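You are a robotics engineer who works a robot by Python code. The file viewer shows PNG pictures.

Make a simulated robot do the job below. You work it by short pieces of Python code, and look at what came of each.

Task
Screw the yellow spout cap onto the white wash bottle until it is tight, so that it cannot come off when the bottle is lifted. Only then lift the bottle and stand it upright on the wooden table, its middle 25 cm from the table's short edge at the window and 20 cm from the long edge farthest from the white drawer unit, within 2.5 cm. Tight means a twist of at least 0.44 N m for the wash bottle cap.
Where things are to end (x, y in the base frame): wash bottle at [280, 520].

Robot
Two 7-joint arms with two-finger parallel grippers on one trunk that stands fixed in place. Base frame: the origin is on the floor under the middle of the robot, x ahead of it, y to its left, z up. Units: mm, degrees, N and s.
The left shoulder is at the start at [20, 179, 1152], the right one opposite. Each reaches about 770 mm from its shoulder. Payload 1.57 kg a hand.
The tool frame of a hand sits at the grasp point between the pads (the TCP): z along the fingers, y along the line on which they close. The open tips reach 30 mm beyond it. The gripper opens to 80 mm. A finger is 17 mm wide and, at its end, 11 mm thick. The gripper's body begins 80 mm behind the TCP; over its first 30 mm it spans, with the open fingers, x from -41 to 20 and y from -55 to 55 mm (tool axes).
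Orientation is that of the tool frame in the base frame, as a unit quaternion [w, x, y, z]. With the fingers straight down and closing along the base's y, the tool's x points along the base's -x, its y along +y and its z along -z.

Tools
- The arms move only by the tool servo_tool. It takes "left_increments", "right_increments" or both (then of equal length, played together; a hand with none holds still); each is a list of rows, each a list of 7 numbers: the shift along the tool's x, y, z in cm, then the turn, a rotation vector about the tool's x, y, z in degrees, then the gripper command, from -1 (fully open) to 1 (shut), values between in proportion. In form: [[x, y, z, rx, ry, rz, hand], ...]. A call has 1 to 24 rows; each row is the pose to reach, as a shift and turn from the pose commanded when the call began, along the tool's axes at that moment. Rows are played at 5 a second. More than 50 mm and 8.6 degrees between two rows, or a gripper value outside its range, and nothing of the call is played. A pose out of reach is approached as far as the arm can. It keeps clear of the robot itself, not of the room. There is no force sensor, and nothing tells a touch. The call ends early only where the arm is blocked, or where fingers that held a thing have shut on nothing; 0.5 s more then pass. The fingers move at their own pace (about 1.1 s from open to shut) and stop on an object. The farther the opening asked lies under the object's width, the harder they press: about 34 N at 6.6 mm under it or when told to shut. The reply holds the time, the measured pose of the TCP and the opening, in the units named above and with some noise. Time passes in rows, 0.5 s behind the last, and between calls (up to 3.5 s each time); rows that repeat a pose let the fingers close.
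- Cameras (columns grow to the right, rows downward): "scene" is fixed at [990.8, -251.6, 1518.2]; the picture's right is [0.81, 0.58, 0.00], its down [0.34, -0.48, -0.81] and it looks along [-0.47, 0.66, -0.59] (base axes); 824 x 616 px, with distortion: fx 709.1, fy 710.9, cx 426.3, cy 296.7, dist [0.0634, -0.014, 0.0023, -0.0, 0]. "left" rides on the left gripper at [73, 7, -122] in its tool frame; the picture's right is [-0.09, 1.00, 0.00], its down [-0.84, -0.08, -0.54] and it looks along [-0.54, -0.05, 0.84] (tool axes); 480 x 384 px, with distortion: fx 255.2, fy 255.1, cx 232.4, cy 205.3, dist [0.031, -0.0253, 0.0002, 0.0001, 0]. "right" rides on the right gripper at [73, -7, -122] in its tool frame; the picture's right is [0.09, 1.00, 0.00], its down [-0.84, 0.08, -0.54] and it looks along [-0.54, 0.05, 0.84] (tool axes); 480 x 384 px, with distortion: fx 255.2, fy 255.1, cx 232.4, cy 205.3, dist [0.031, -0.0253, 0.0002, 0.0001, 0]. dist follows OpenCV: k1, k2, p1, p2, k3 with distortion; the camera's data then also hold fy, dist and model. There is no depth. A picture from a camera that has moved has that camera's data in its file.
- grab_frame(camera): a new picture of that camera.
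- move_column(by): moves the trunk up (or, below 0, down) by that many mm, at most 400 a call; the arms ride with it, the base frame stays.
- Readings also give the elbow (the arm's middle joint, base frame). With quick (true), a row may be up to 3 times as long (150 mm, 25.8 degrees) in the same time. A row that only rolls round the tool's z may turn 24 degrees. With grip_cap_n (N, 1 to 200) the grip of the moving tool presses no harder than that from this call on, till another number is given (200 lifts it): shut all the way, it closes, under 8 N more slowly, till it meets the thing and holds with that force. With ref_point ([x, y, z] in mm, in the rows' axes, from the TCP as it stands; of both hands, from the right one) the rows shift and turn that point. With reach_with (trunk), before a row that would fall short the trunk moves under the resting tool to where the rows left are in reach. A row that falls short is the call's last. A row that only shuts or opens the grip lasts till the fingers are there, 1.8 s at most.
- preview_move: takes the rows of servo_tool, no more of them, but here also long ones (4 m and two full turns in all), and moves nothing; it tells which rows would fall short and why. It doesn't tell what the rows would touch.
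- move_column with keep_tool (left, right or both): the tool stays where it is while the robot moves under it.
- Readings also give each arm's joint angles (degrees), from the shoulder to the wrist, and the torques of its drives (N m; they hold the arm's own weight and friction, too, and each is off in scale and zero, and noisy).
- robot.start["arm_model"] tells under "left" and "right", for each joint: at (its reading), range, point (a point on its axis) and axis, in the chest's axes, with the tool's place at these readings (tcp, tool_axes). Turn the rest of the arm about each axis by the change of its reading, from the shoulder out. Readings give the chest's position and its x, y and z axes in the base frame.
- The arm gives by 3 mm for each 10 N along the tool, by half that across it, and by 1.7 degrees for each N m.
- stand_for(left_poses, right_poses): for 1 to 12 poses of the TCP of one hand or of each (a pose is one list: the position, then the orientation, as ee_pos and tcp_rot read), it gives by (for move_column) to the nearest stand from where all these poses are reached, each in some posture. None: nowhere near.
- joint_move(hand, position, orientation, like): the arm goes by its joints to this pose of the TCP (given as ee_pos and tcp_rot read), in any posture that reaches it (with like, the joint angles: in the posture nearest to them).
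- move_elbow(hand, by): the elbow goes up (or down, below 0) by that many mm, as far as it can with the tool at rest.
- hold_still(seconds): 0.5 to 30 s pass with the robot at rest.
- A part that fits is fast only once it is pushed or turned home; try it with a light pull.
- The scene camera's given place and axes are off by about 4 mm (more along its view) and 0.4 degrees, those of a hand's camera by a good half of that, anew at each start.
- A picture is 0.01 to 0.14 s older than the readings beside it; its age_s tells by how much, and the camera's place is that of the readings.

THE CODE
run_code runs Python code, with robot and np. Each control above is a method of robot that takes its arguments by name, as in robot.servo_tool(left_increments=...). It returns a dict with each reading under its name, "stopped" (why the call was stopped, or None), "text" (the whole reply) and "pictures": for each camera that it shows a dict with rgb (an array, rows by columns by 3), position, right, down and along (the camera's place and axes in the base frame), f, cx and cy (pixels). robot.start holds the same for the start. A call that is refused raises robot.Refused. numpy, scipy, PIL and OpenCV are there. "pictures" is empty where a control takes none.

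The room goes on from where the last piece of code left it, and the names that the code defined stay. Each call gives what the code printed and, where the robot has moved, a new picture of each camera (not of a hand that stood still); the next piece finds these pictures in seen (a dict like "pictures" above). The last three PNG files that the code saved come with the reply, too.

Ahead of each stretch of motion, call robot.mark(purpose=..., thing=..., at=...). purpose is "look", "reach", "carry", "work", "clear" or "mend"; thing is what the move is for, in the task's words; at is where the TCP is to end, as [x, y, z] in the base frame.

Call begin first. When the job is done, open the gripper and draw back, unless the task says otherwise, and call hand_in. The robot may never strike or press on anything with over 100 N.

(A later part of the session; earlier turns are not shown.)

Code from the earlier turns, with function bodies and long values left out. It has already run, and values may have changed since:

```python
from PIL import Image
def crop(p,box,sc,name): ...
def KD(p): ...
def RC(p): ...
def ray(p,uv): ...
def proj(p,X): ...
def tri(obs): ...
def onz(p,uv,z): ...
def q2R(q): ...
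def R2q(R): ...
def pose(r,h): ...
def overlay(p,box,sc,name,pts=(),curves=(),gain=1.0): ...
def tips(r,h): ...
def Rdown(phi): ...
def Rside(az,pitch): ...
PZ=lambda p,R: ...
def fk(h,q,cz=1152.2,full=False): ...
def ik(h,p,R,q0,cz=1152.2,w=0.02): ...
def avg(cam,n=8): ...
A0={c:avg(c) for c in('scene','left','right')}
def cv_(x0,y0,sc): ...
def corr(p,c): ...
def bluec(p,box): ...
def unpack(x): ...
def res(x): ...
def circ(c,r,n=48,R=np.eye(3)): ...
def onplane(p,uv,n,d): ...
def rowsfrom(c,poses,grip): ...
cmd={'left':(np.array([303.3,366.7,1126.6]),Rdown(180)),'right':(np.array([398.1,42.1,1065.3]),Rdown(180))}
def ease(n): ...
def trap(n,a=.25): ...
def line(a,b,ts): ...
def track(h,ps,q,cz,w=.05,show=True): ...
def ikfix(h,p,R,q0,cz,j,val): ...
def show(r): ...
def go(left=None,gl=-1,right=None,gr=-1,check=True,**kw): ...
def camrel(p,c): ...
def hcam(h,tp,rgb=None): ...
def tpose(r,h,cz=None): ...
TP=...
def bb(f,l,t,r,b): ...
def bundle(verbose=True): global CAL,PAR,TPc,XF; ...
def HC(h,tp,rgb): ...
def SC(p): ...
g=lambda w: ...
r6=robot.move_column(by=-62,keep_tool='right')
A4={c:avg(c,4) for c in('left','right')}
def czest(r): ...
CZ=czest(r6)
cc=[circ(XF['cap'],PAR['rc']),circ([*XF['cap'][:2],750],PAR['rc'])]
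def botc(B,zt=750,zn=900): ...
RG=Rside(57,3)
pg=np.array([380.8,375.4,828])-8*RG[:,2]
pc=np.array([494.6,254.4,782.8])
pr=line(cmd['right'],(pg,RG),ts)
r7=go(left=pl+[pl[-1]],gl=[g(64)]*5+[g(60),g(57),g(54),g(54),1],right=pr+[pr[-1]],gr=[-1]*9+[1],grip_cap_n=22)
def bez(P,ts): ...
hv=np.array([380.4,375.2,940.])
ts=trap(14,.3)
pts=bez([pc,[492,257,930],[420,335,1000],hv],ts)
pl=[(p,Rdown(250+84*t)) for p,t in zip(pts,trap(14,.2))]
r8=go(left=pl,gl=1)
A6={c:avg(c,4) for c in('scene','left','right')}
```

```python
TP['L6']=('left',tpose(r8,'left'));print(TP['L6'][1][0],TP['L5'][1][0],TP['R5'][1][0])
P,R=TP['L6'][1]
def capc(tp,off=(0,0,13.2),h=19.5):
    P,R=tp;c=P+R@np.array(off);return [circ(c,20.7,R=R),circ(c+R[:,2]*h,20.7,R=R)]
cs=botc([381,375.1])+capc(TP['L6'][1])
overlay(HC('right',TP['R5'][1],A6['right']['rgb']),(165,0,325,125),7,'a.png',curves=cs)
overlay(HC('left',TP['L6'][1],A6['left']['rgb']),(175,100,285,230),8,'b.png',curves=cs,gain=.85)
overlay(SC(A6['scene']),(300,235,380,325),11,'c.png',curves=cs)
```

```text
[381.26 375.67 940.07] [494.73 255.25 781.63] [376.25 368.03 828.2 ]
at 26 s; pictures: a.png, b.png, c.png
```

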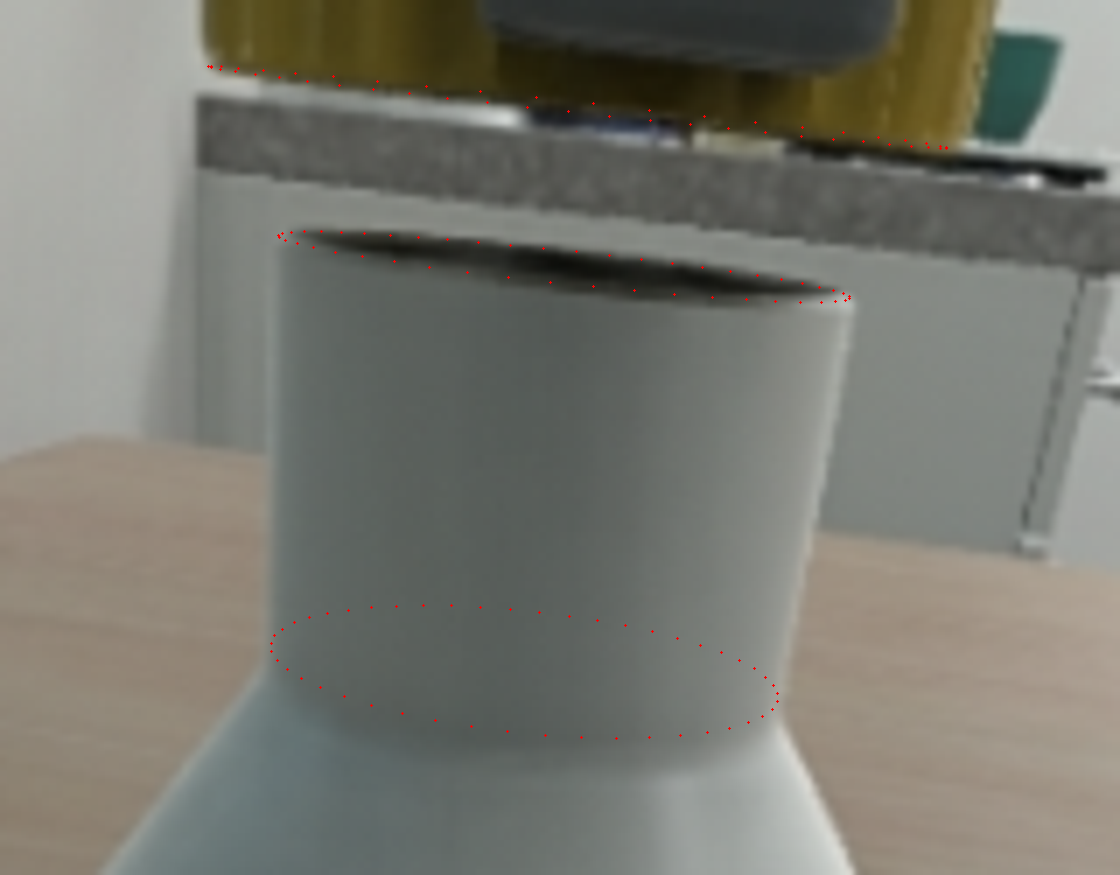

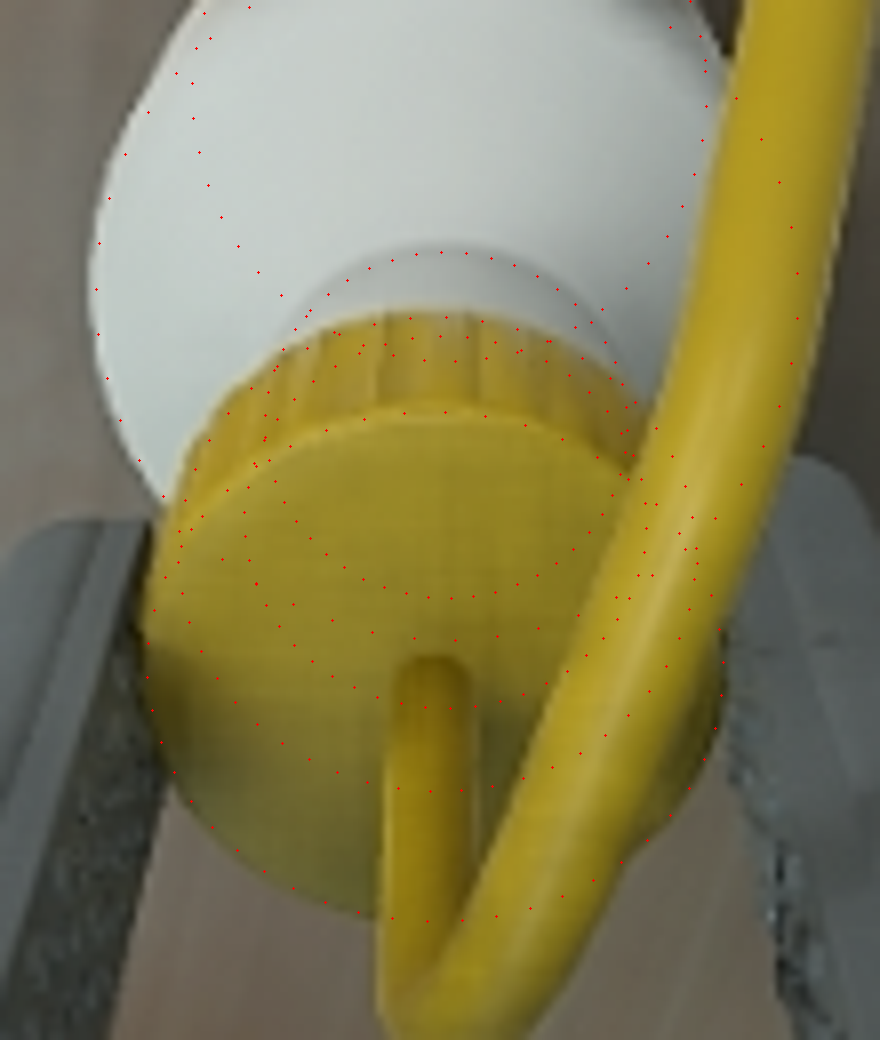

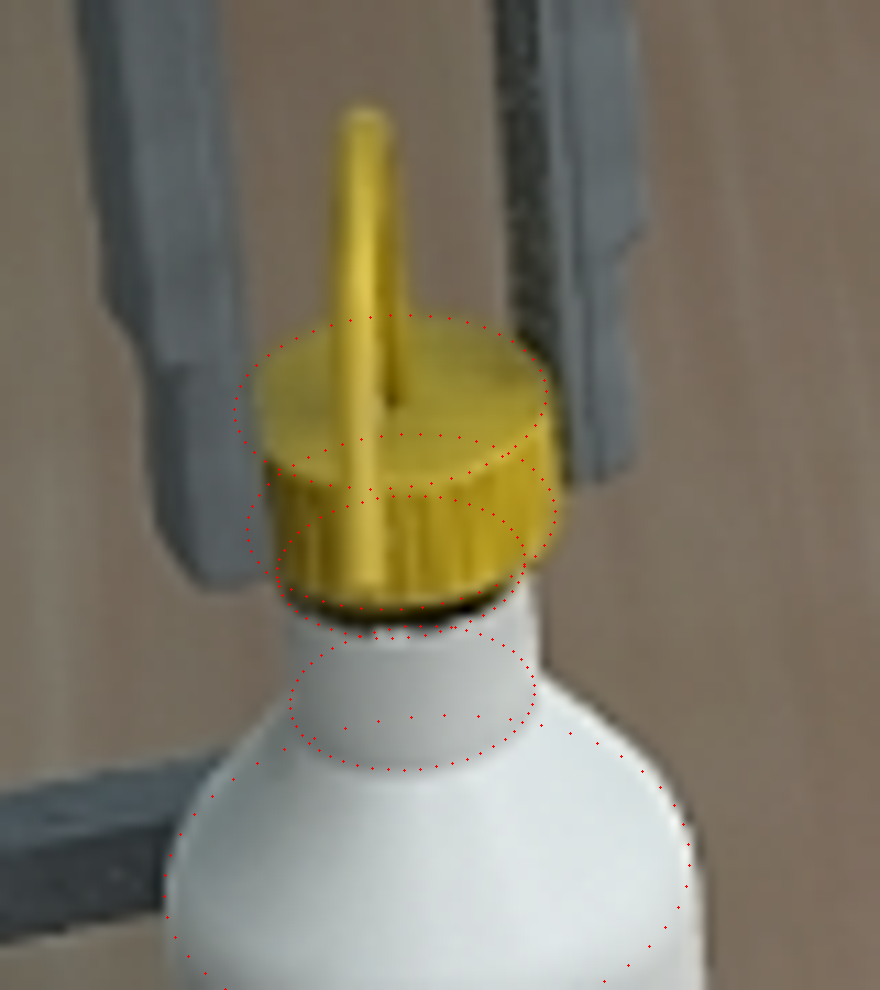

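```python
XY=np.array([380.0,374.9])
robot.mark(purpose='carry',thing='yellow spout cap',at=[*XY.tolist(),920.])
pl=[(np.r_[XY,z],Rdown(334)) for z in(937,932,927,923,920)]
r9=go(left=pl,gl=1)
def look(r,extra=True):
    A={c:avg(c,3) for c in('scene','left','right')}
    tp=tpose(r,'left',czest(r));print('tp',tp[0],'phi',np.degrees(np.arctan2(tp[1][1,0],tp[1][0,0]))%360)
    cs=botc([381,375.1])+capc(tp)
    overlay(HC('right',tpose(r,'right',czest(r)),A['right']['rgb']),(165,0,325,125),6,'a.png',curves=cs)
    a=overlay(HC('left',tp,A['left']['rgb']),(150,40,320,240),4,None,curves=capc(tp),gain=.9)
    b=overlay(SC(A['scene']),(280,225,400,385),5,None)
    Image.fromarray(np.hstack([a,b])).save('b.png');return A
A7=look(r9)
```

```text
t 27.4 stopped None chest [0.0, -0.9, 994.4]
left [381.8 375.1 920.7] err [1.8 0.2 0.7] [-0.03 -0.11  0.02] w 40.7 
  q [-23.6, 124.3, 21.9, 91.4, 121.1, -84.1, 167.4] tau [9.96, 10.41, 4.02, -3.41, 0.33, 0.07, 0.01] el [110.6, 412.5, 1144.3]
right [375.9 367.7 828.7] err [-0.55 -1.    0.28] [ 0.23  0.13 -0.02] w 73.3 
  q [57.1, -14.7, -89.8, 78.4, -25.5, -35.6, -97.2] tau [10.54, -3.87, 7.21, 3.31, -0.33, 0.3, 0.09] el [252.3, -77.8, 846.4]
tp [381.03 375.12 920.12] phi 334.0009737930157
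at 27 s; pictures: scene, left, a.png, b.png
```

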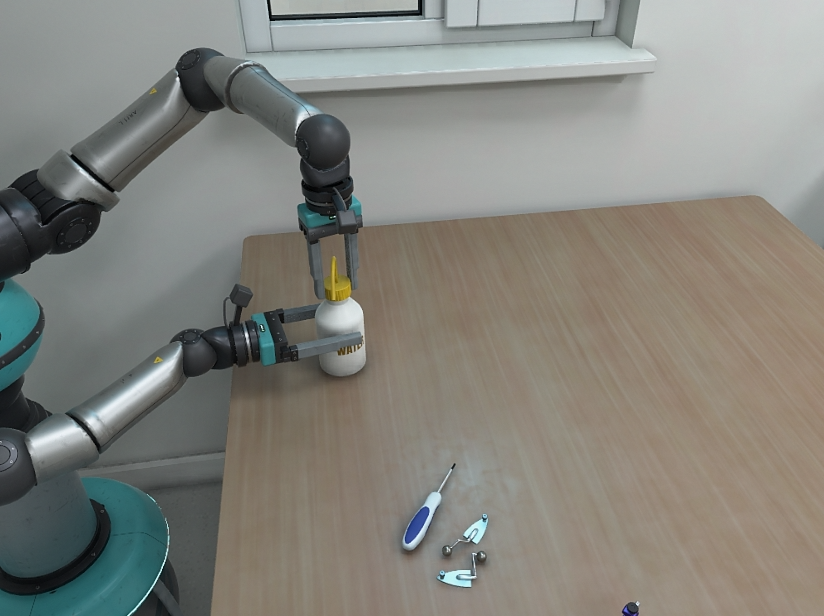

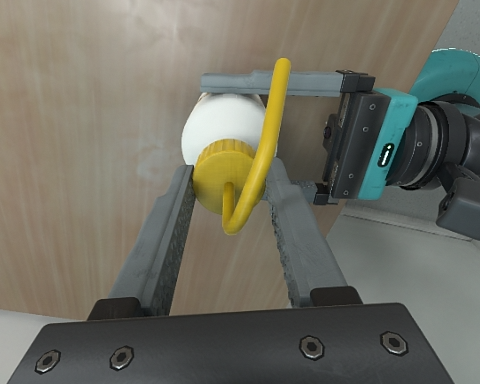

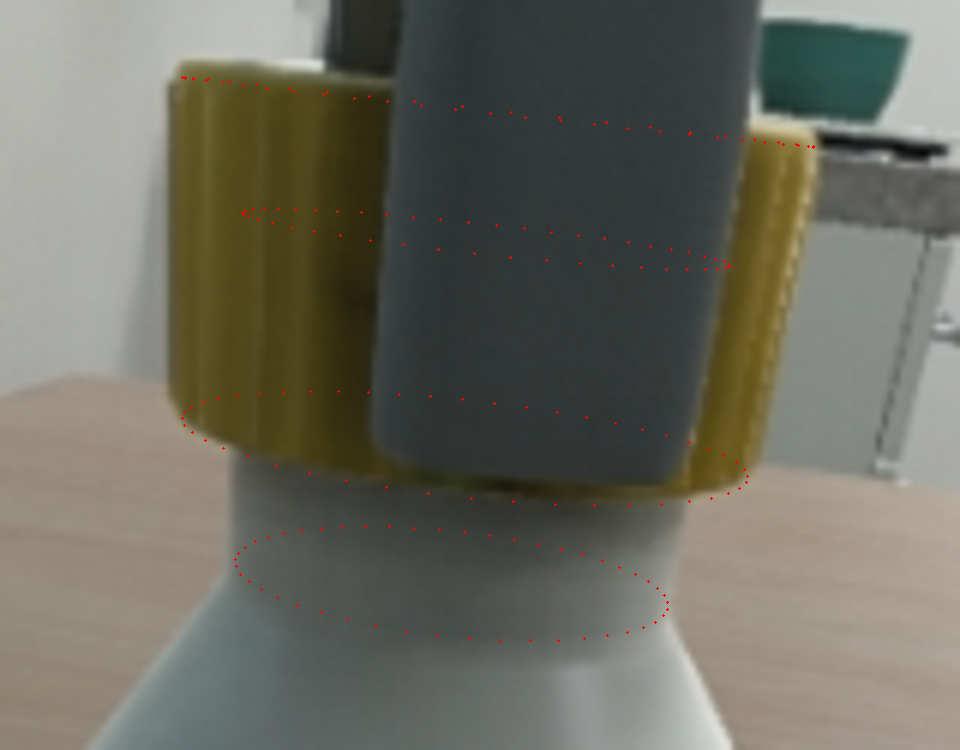

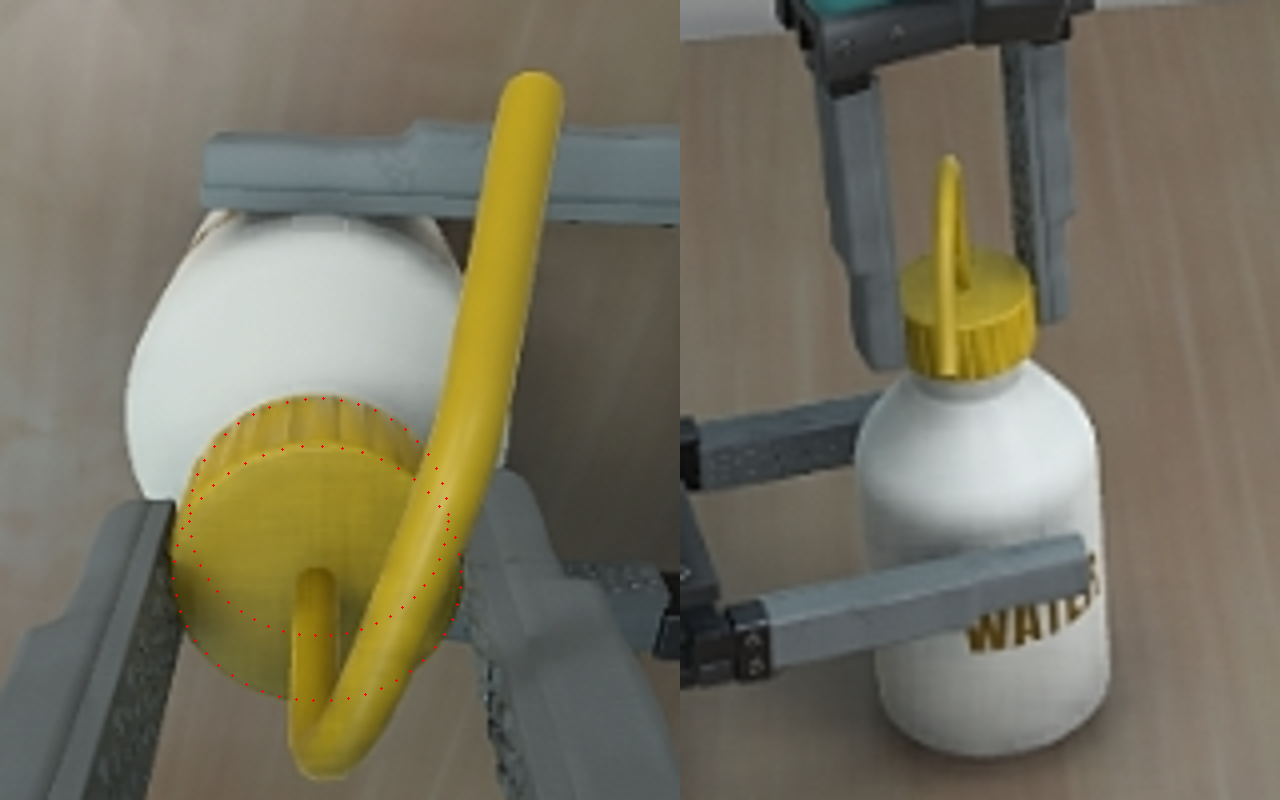

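```python
robot.mark(purpose='work',thing='yellow spout cap',at=[*XY.tolist(),915.5])
ts=trap(15,.2)
pl=[(np.r_[XY,918.5],Rdown(334)),(np.r_[XY,917.5],Rdown(334))]+[(np.r_[XY,917.5-2*t],Rdown(334-240*t)) for t in ts]
def spin(pl,phi0,phis,grip=1,**kw):
    rows=rowsfrom(cmd['left'],pl,grip)
    for row,ph in zip(rows,phis): row[3:6]=[0.,0.,float(phi0-ph)]
    t=robot.preview_move(left_increments=rows)['text']
    if 'every row is in reach' not in t: raise RuntimeError(t)
    r=robot.servo_tool(left_increments=rows,**kw);cmd['left']=pl[-1];show(r)
    if r['stopped']:print(r['text'])
    return r
r10=spin(pl,334,[334,334]+list(334-240*ts))
A8=look(r10)
```

```text
t 31.4 stopped None chest [-0.7, 0.7, 995.3]
left [380.  374.4 918.2] err [ 0.  -0.5  2.7] [-0.33  0.15  0.03] w 40.7 
  q [-36.4, 114.6, 44.9, 92.0, 109.6, -94.6, -67.1] tau [8.51, 8.3, 3.15, -1.03, 0.33, 0.0, -0.04] el [117.8, 436.6, 1096.0]
right [375.7 367.6 828.8] err [-0.75 -1.1   0.38] [-0.14  0.06 -0.15] w 73.3 
  q [57.3, -14.7, -89.9, 78.5, -24.9, -36.1, -97.5] tau [11.1, -3.74, 8.31, 3.48, -0.42, 0.22, 0.32] el [250.9, -78.5, 846.5]
tp [380.72 374.24 917.96] phi 93.91881095318007
at 31 s; pictures: scene, left, a.png, b.png
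```

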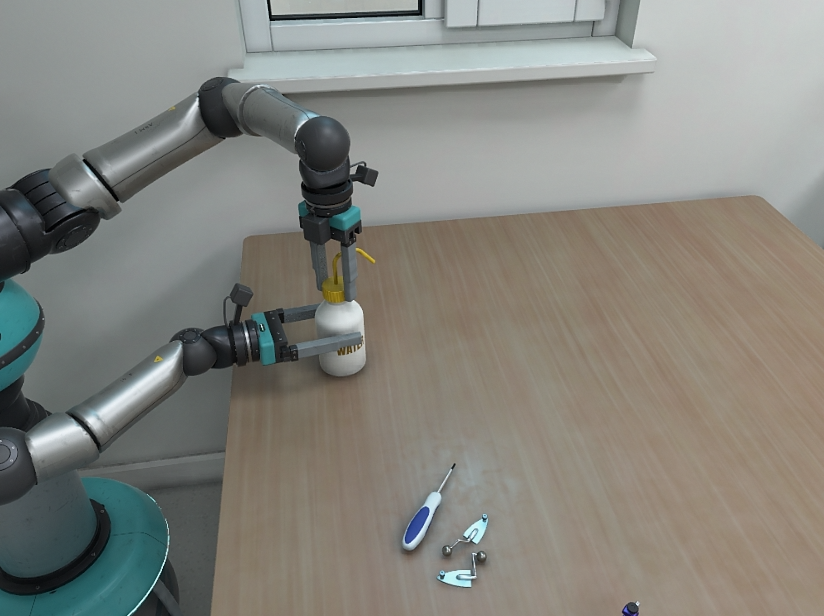

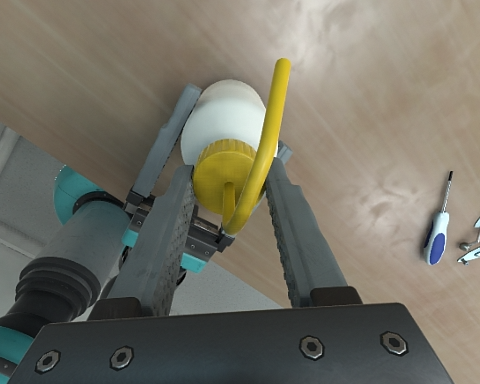

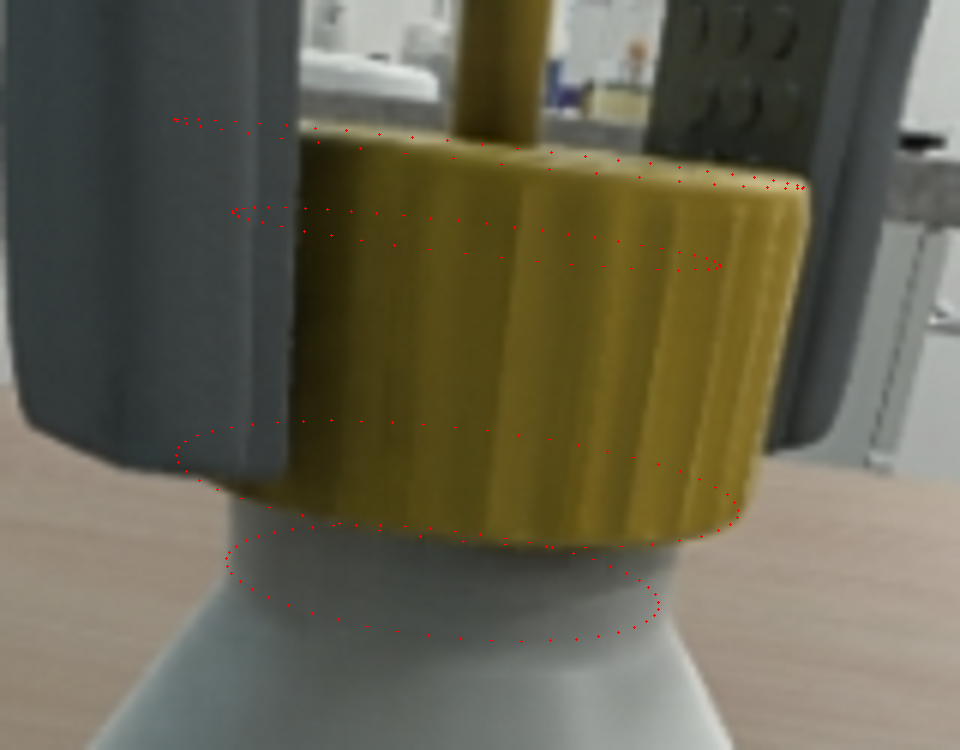

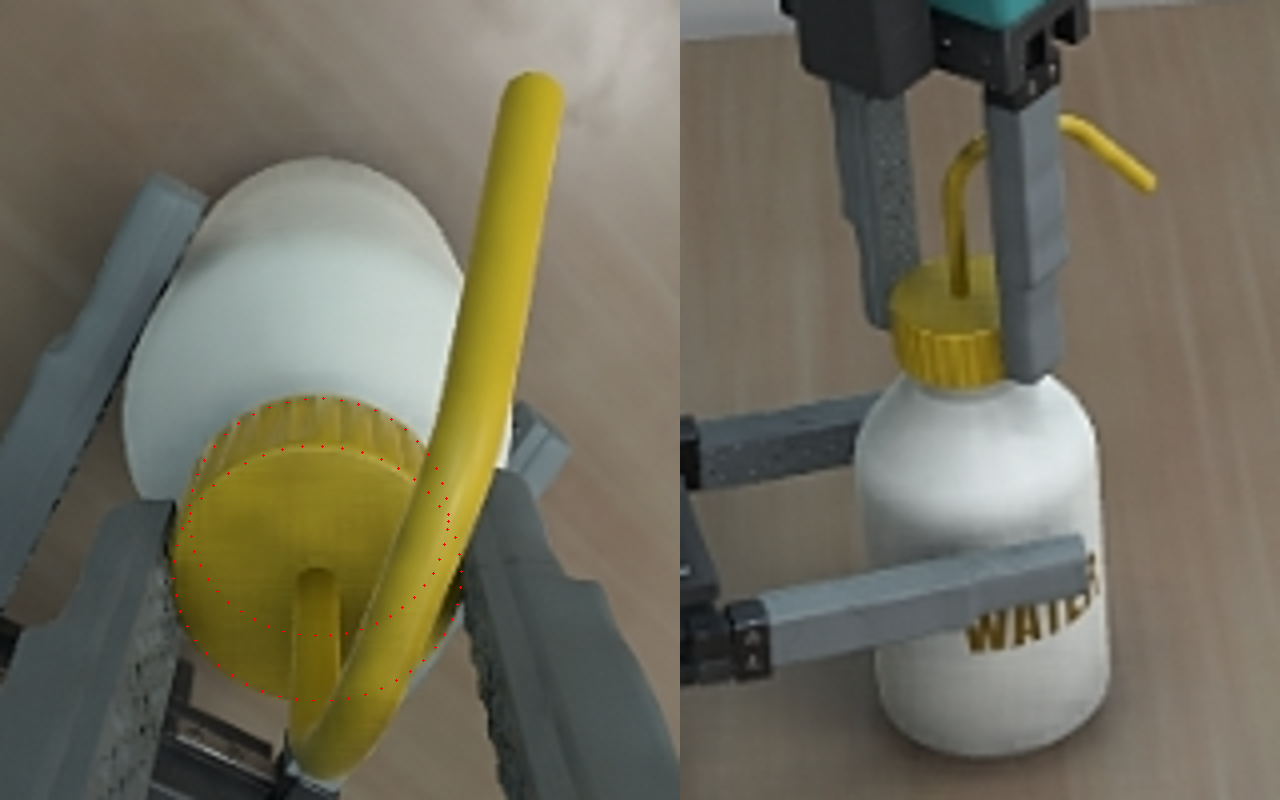

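```python
PH=94
def turn(d,n,z,**kw):
    global PH
    ts=trap(n,.3) if n>2 else np.arange(1,n+1)/n; z0=cmd['left'][0][2]
    r=spin([(np.r_[XY,z0+(z-z0)*t],Rdown(PH-d*t)) for t in ts],PH,list(PH-d*ts),**kw);PH-=d;return r
r11=turn(55,5,915.5)
if abs(r11['left_joint torques'][6])<0.25:
    r11=turn(min(45,r11['left_joint angles'][6]+168),4,915.2)
print(PH)
A9=look(r11)
```

```text
t 33.0 stopped None chest [-0.6, 0.7, 995.6]
left [380.6 375.2 917. ] err [0.6 0.3 1.5] [-0.22  0.29 -1.24] w 40.7 
  q [-39.7, 113.4, 49.5, 91.8, 108.0, -96.2, -120.4] tau [7.87, 8.38, 3.05, -0.42, 0.42, -0.13, -0.62] el [121.3, 436.3, 1085.0]
right [376.1 367.6 828.7] err [-0.35 -1.1   0.28] [-0.86 -0.01  0.09] w 71.6 
  q [56.9, -15.1, -89.8, 78.4, -25.3, -36.9, -97.5] tau [12.14, -3.86, 7.52, 3.44, -0.32, 0.56, 0.09] el [248.6, -77.0, 845.7]
39
tp [381.25 374.98 916.72] phi 40.21149633983883
at 33 s; pictures: scene, left, a.png, b.png
```

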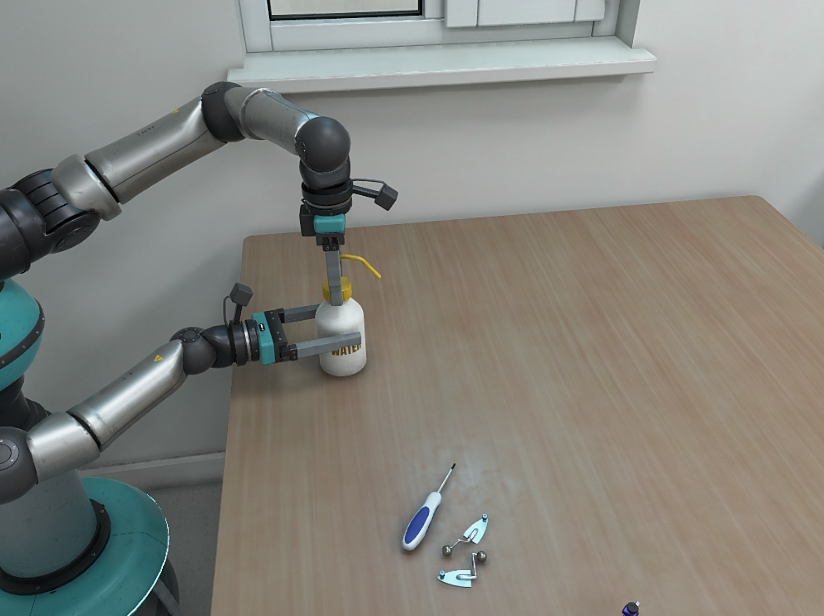

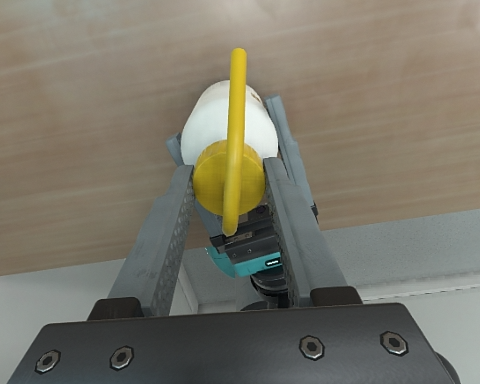

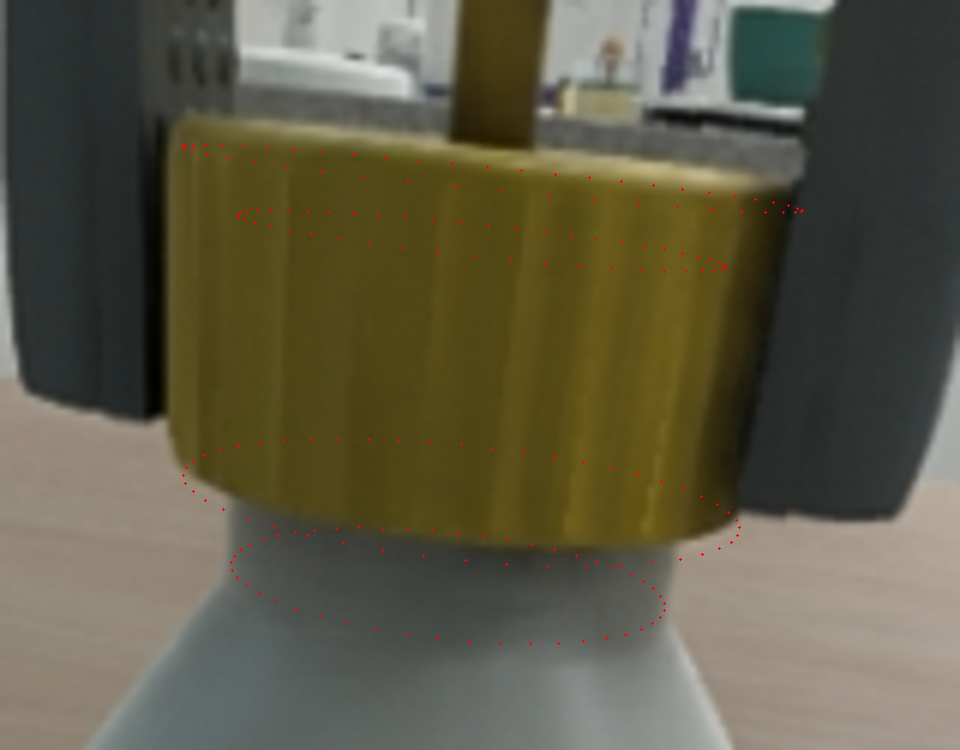

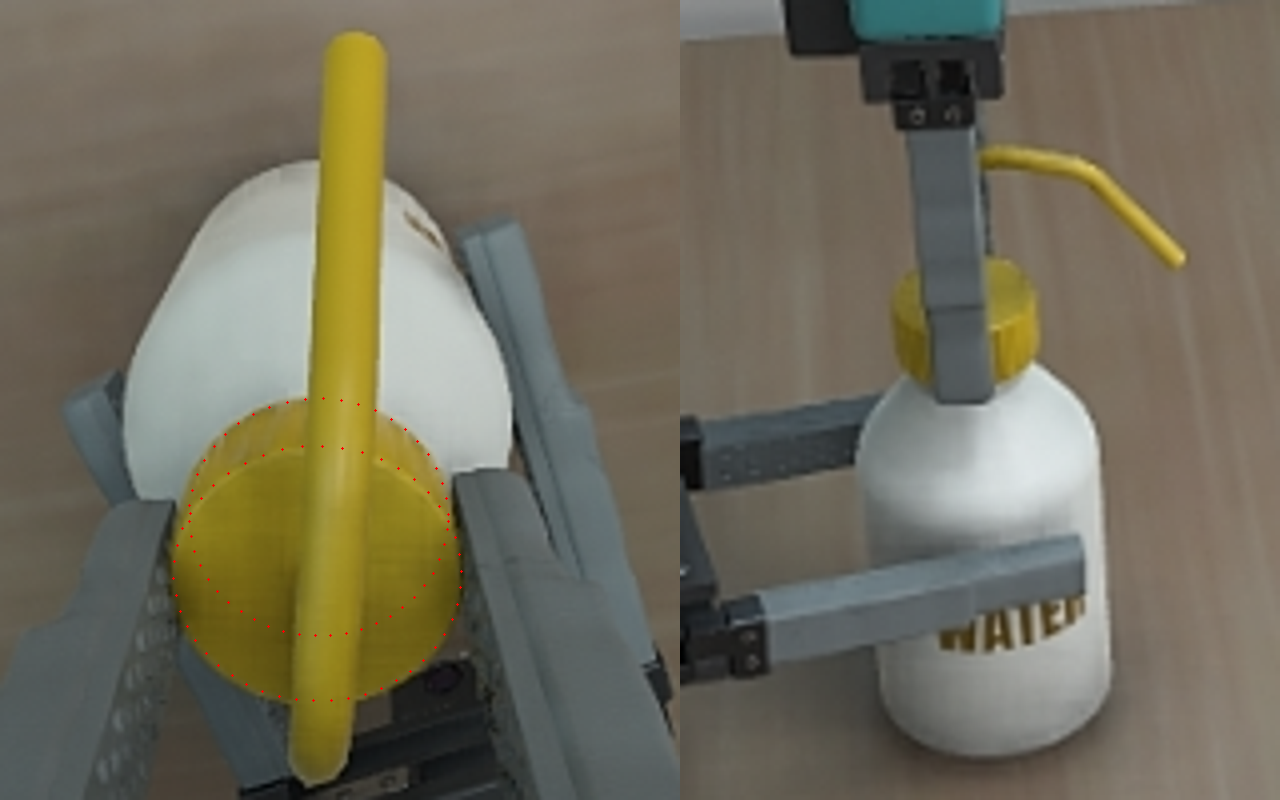

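```python
ds=[0,3,8,12]
pl=[(np.r_[XY,916.],Rdown(PH-d)) for d in ds]
r12=go(left=pl,gl=1,right=[cmd['right']]*4,gr=1,grip_cap_n=28);PH-=12
A10=look(r12)
def spoutaz(A,r):
    tp=tpose(r,'left',czest(r));p=HC('left',tp,A['left']['rgb']);im=p['rgb'].astype(float)
    m=((im[...,0]+im[...,1])/2-im[...,2]>70)&(im[...,1]>100);m[130:]=0
    ys,xs=np.nonzero(m);k=ys<ys.min()+12
    X=onz(p,(xs[k].mean(),ys.min()+5),tp[0][2]+3)-tp[0];return np.degrees(np.arctan2(X[1],X[0]))
print([spoutaz(A,r) for A,r in((A7,r9),(A8,r10),(A9,r11),(A10,r12))])
Image.fromarray(np.hstack([overlay(SC(A['scene']),(305,240,390,385),5,None) for A in(A8,A9,A10)])).save('c.png')
```

```text
t 34.4 stopped None chest [-0.6, 0.6, 995.6]
left [380.2 374.7 916.8] err [ 0.2 -0.2  0.8] [-0.11 -0.03 -1.35] w 40.7 
  q [-40.0, 113.4, 49.9, 91.7, 108.1, -96.5, -132.2] tau [9.27, 8.21, 3.57, -0.4, 0.13, 0.03, -0.75] el [121.3, 436.3, 1085.0]
right [378.  368.  828.1] err [ 1.55 -0.7  -0.32] [-1.33 -0.12  0.07] w 71.4 
  q [56.9, -15.2, -89.8, 78.4, -25.2, -37.5, -97.6] tau [11.68, -4.49, 7.11, 3.8, -0.31, 1.26, 0.0] el [250.0, -77.7, 845.5]
tp [380.81 374.47 916.63] phi 28.346792741881067
[np.float64(-50.07841712179708), np.float64(69.52378983993319), np.float64(31.263707232008727), np.float64(23.596567625205555)]
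at 34 s; pictures: scene, left, a.png, b.png, c.png
```

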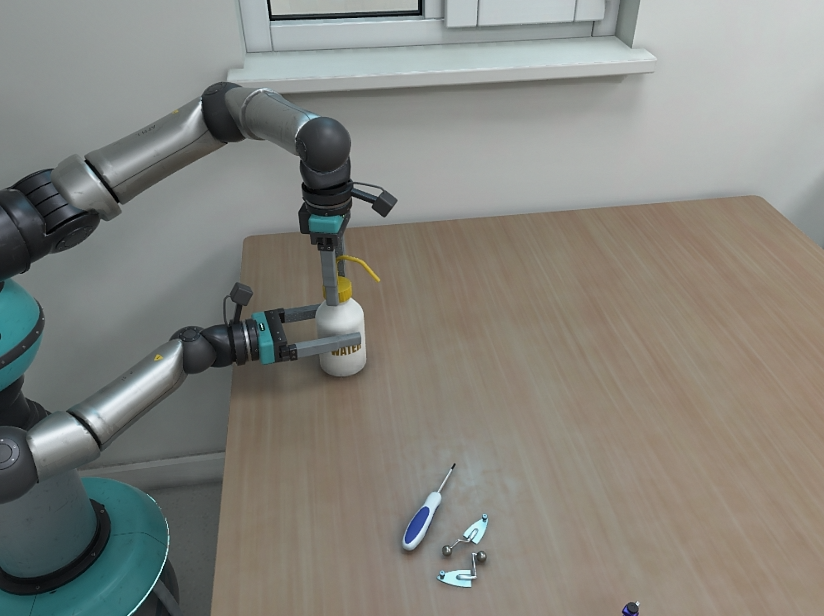

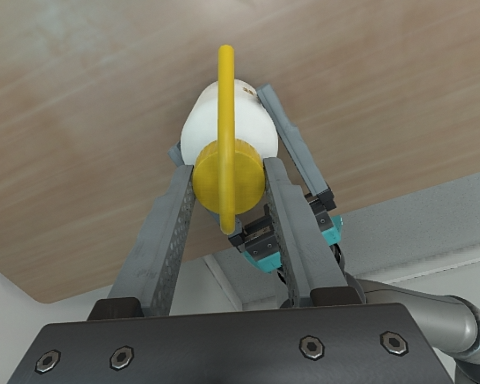

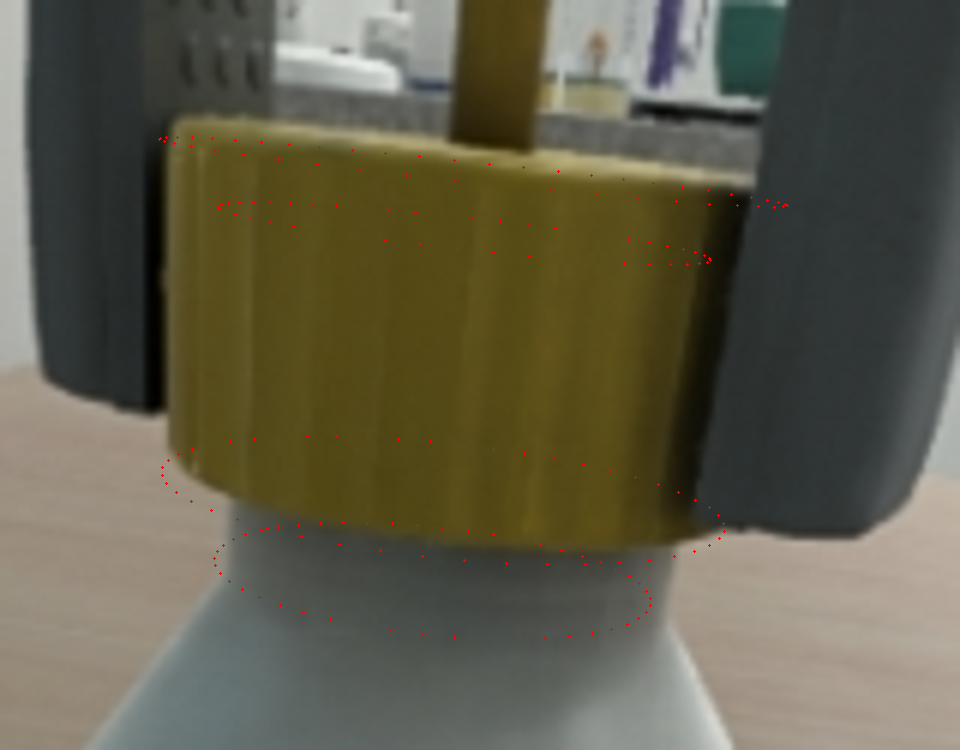

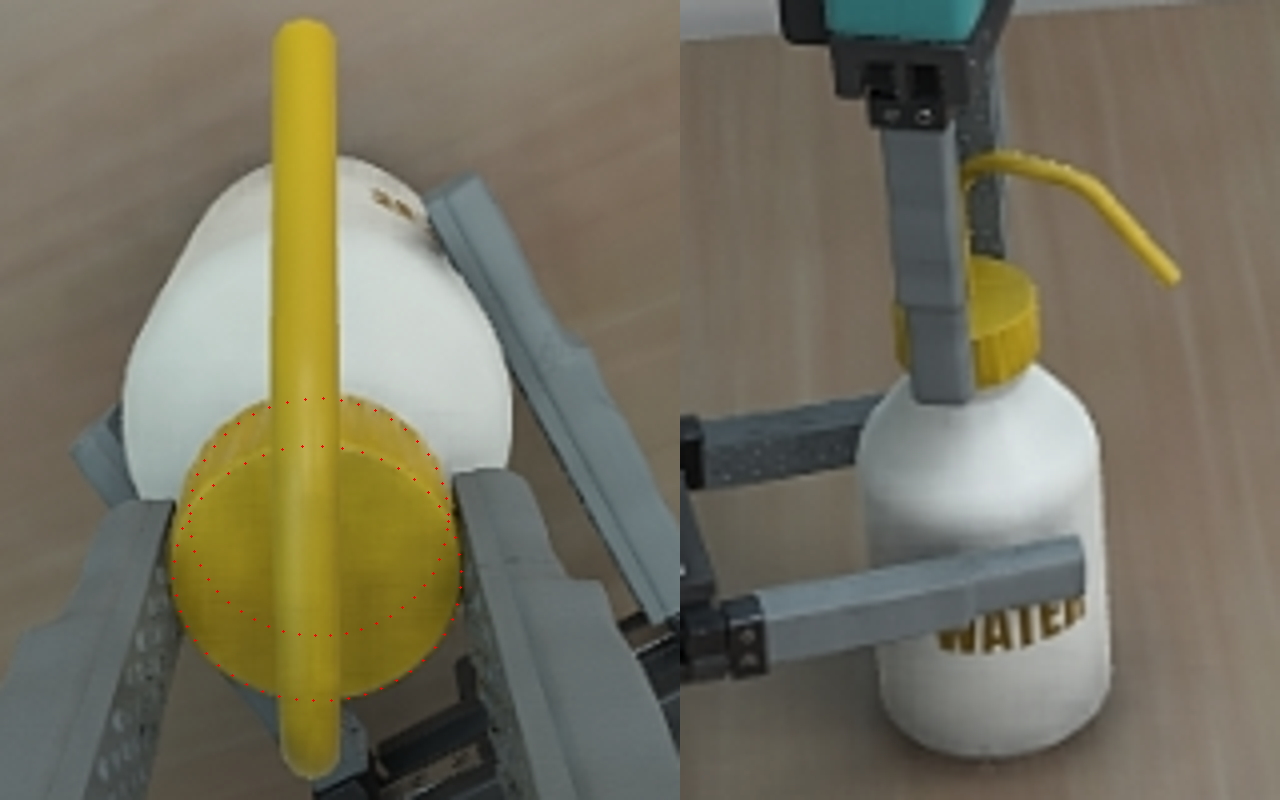

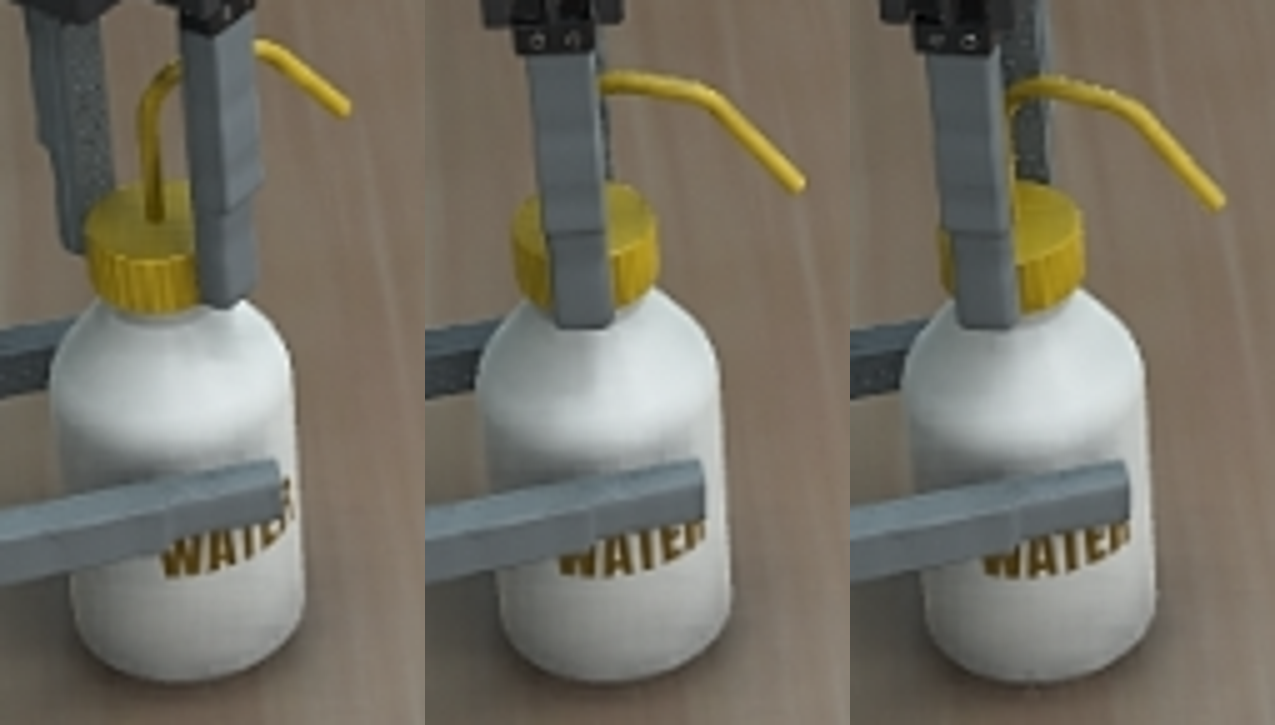

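```python
Sc=SC(A0['scene']);n=np.array([-.7071,.7071,0])
crop(A0['scene'],(600,20,680,90),10,'a.png')
print([onz(Sc,uv,0)@n for uv in[(222,481),(150,489)]])
for d in(440,455):
    b=onplane(Sc,(643,48),n,d);f=onz(Sc,(656,58),b[2]);l=onz(Sc,(228,83),b[2]);print(d,b,f,f@n,l,l@n)
T=np.array([279.3,520.2,916.8])
ts=trap(16,.3)
pts=bez([cmd['left'][0],cmd['left'][0]+[-3,4,62],T+[3,-4,62],T],ts)
pl=[(p,Rdown(PH+20*t)) for p,t in zip(pts,ts)]
qs=track('left',pl,r12['left_joint angles'],CZ)
q=qs[-1]
for v in(0,20,40,60,80):
    q2,e=ikfix('left',T,pl[-1][1],q,CZ,2,v);el=fk('left',q2,CZ,True)[2][3];print(q2,e.round(1),el,el@n)
```

```text
[np.float64(435.74910579862006), np.float64(442.0248923112178)]
440 [ 517.21 1139.47 1082.27] [ 560.09 1095.95 1082.27] 378.90120096790287 [  11.39  536.16 1082.27] 371.0666209952245
455 [ 511.81 1155.28 1077.37] [ 555.17 1111.26 1077.37] 393.2070704167939 [   0.23  545.11 1077.37] 385.28348343578995
[379.87 375.08 918.01] [ -39.79  113.26   49.99   91.76  108.03  -96.89 -133.37] 0.0 [ 120.3   438.22 1087.03]
[379.07 376.2  923.89] [ -39.19  113.44   50.18   91.22  108.31  -97.76 -133.12] 0.0 [ 119.81  437.78 1088.77]
[376.49 379.9  932.88] [ -38.08  113.37   50.41   90.41  108.52  -99.3  -132.89] 0.0 [ 117.76  437.92 1090.55]
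[370.91 387.92 943.01] [ -36.43  112.65   50.56   89.51  108.33 -101.48 -132.85] 0.0 [ 113.03  439.57 1090.79]
[362.   400.78 952.14] [ -34.34  111.11   50.59   88.64  107.5  -104.12 -133.05] 0.0 [ 105.48  443.04 1088.29]
[351.56 415.87 958.31] [ -32.23  109.06   50.53   87.9   106.13 -106.74 -133.45] 0.0 [  96.94  447.34 1083.32]
[340.72 431.54 961.73] [ -30.26  106.81   50.46   87.24  104.37 -109.19 -134.01] 0.0 [  88.51  451.69 1076.73]
[329.73 447.44 962.9 ] [ -28.41  104.44   50.44   86.58  102.27 -111.48 -134.72] 0.0 [  80.43  455.82 1068.86]
[318.72 463.35 961.94] [ -26.73  101.96   50.49   85.92   99.87 -113.6  -135.59] 0.0 [  72.81  459.6  1059.88]
[307.86 479.05 958.72] [ -23.16   99.69   48.06   85.29   97.64 -115.   -136.67] 0.0 [  64.81  462.75 1051.68]
[297.39 494.19 952.74] [ -13.63   98.06   38.32   84.77   96.22 -115.   -137.88] 0.1 [  55.28  465.11 1046.33]
[288.43 507.11 943.74] [  -3.25   96.23   27.88   84.57   94.34 -115.   -138.74] 0.1 [  47.5   467.3  1038.24]
[282.83 515.18 933.67] [   7.63   94.44   17.06   84.81   92.45 -115.   -138.95] 0.2 [  42.72  468.93 1029.12]
[280.23 518.9  924.69] [  20.05   92.98    4.71   85.29   90.91 -115.   -138.67] 0.3 [  40.5   469.93 1021.09]
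[279.43 520.02 918.81] [  27.58   95.81   -7.05   85.84   93.93 -110.95 -138.38] 0.1 [  32.85  469.3  1031.07]
[279.3 520.2 916.8] [  28.72   96.38   -9.17   86.07   94.53 -109.97 -138.24] 0.0 [  31.1   469.14 1032.89]
[  26.78   89.99    0.     85.26   87.67 -117.18 -138.28] 2.0 [  45.28  470.45 1007.72] 300.63459396800454
[   9.     88.11   20.     86.08   85.71 -118.78 -138.22] 0.0 [ 46.24 470.61 999.23] 300.0676687936095
[ -12.21   89.04   40.     86.07   86.88 -117.65 -138.14] 0.0 [  43.98  470.71 1003.41] 301.73771740894716
[ -32.66   89.3    60.     86.07   87.31 -117.23 -138.11] 0.0 [  43.17  470.72 1004.96] 302.3212542038946
[ -52.94   89.39   80.     86.06   87.58 -116.96 -138.1 ] 0.0 [  42.66  470.73 1005.96] 302.6868613221293
at 34 s; pictures: a.png
```

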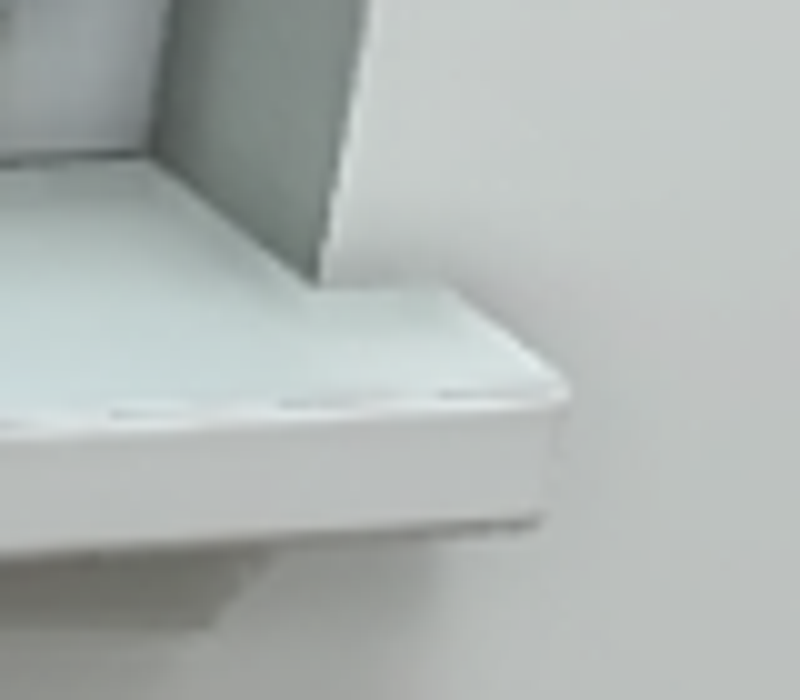

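```python
back=cmd['right'][0]-120*RG[:,2]
robot.mark(purpose='clear',thing='wash bottle',at=back.tolist())
pr=[cmd['right']]+line(cmd['right'],(back,RG),trap(7,.4))
r13=go(right=pr,gr=-1)
robot.mark(purpose='carry',thing='wash bottle',at=[280.,520.,917.])
r14=robot.move_column(by=45)
for h in cmd: cmd[h]=(cmd[h][0]+[0,0,45],cmd[h][1])
show(r14)
CZ=czest(r14)
A11={c:avg(c,3) for c in('scene','left','right')}
tp=tpose(r14,'left');print(tp[0])
cs=botc(tp[0][:2],tp[0][2]-166.7,tp[0][2]-16.7)
overlay(SC(A11['scene']),(280,200,400,385),5,'a.png',curves=cs)
```

```text
t 36.7 stopped None chest [-0.6, 0.6, 995.6]
left [381.3 373.4 917.3] err [ 1.3 -1.5  1.3] [-0.11 -0.03  0.04] w 40.7 
  q [-40.1, 113.4, 49.9, 91.8, 108.1, -96.5, -133.5] tau [8.88, 7.83, 3.33, -1.64, -0.07, 0.02, 0.03] el [121.3, 436.3, 1085.0]
right [309.7 268.9 833.6] err [-1.48  0.7  -1.1 ] [ 0.27 -0.16 -0.05] w 79.9 
  q [54.8, 3.8, -94.1, 113.0, -24.6, -51.8, -102.6] tau [10.17, -2.58, 7.47, 3.47, -0.44, 0.2, 0.17] el [256.5, -166.5, 826.0]
t 37.8 stopped None chest [0.1, -0.0, 1039.1]
left [381.5 375.3 960.2] err [ 1.5  0.4 -0.8] [-0.08 -0.14 -0.29] w 40.7 
  q [-40.5, 113.1, 50.4, 91.7, 107.8, -96.6, -133.4] tau [11.95, 9.69, 4.93, -2.33, 0.12, -0.04, -0.07] el [118.9, 438.0, 1127.9]
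right [310.3 269.4 878.9] err [-0.88  1.2  -0.8 ] [ 0.41 -0.16 -0.05] w 79.9 
  q [54.3, 3.9, -93.6, 113.0, -24.4, -51.6, -103.2] tau [10.56, -2.69, 7.94, 3.72, -0.41, 0.01, 0.09] el [258.3, -169.7, 867.2]
[381.07 375.3  960.29]
at 38 s; pictures: scene, right, left, a.png
```

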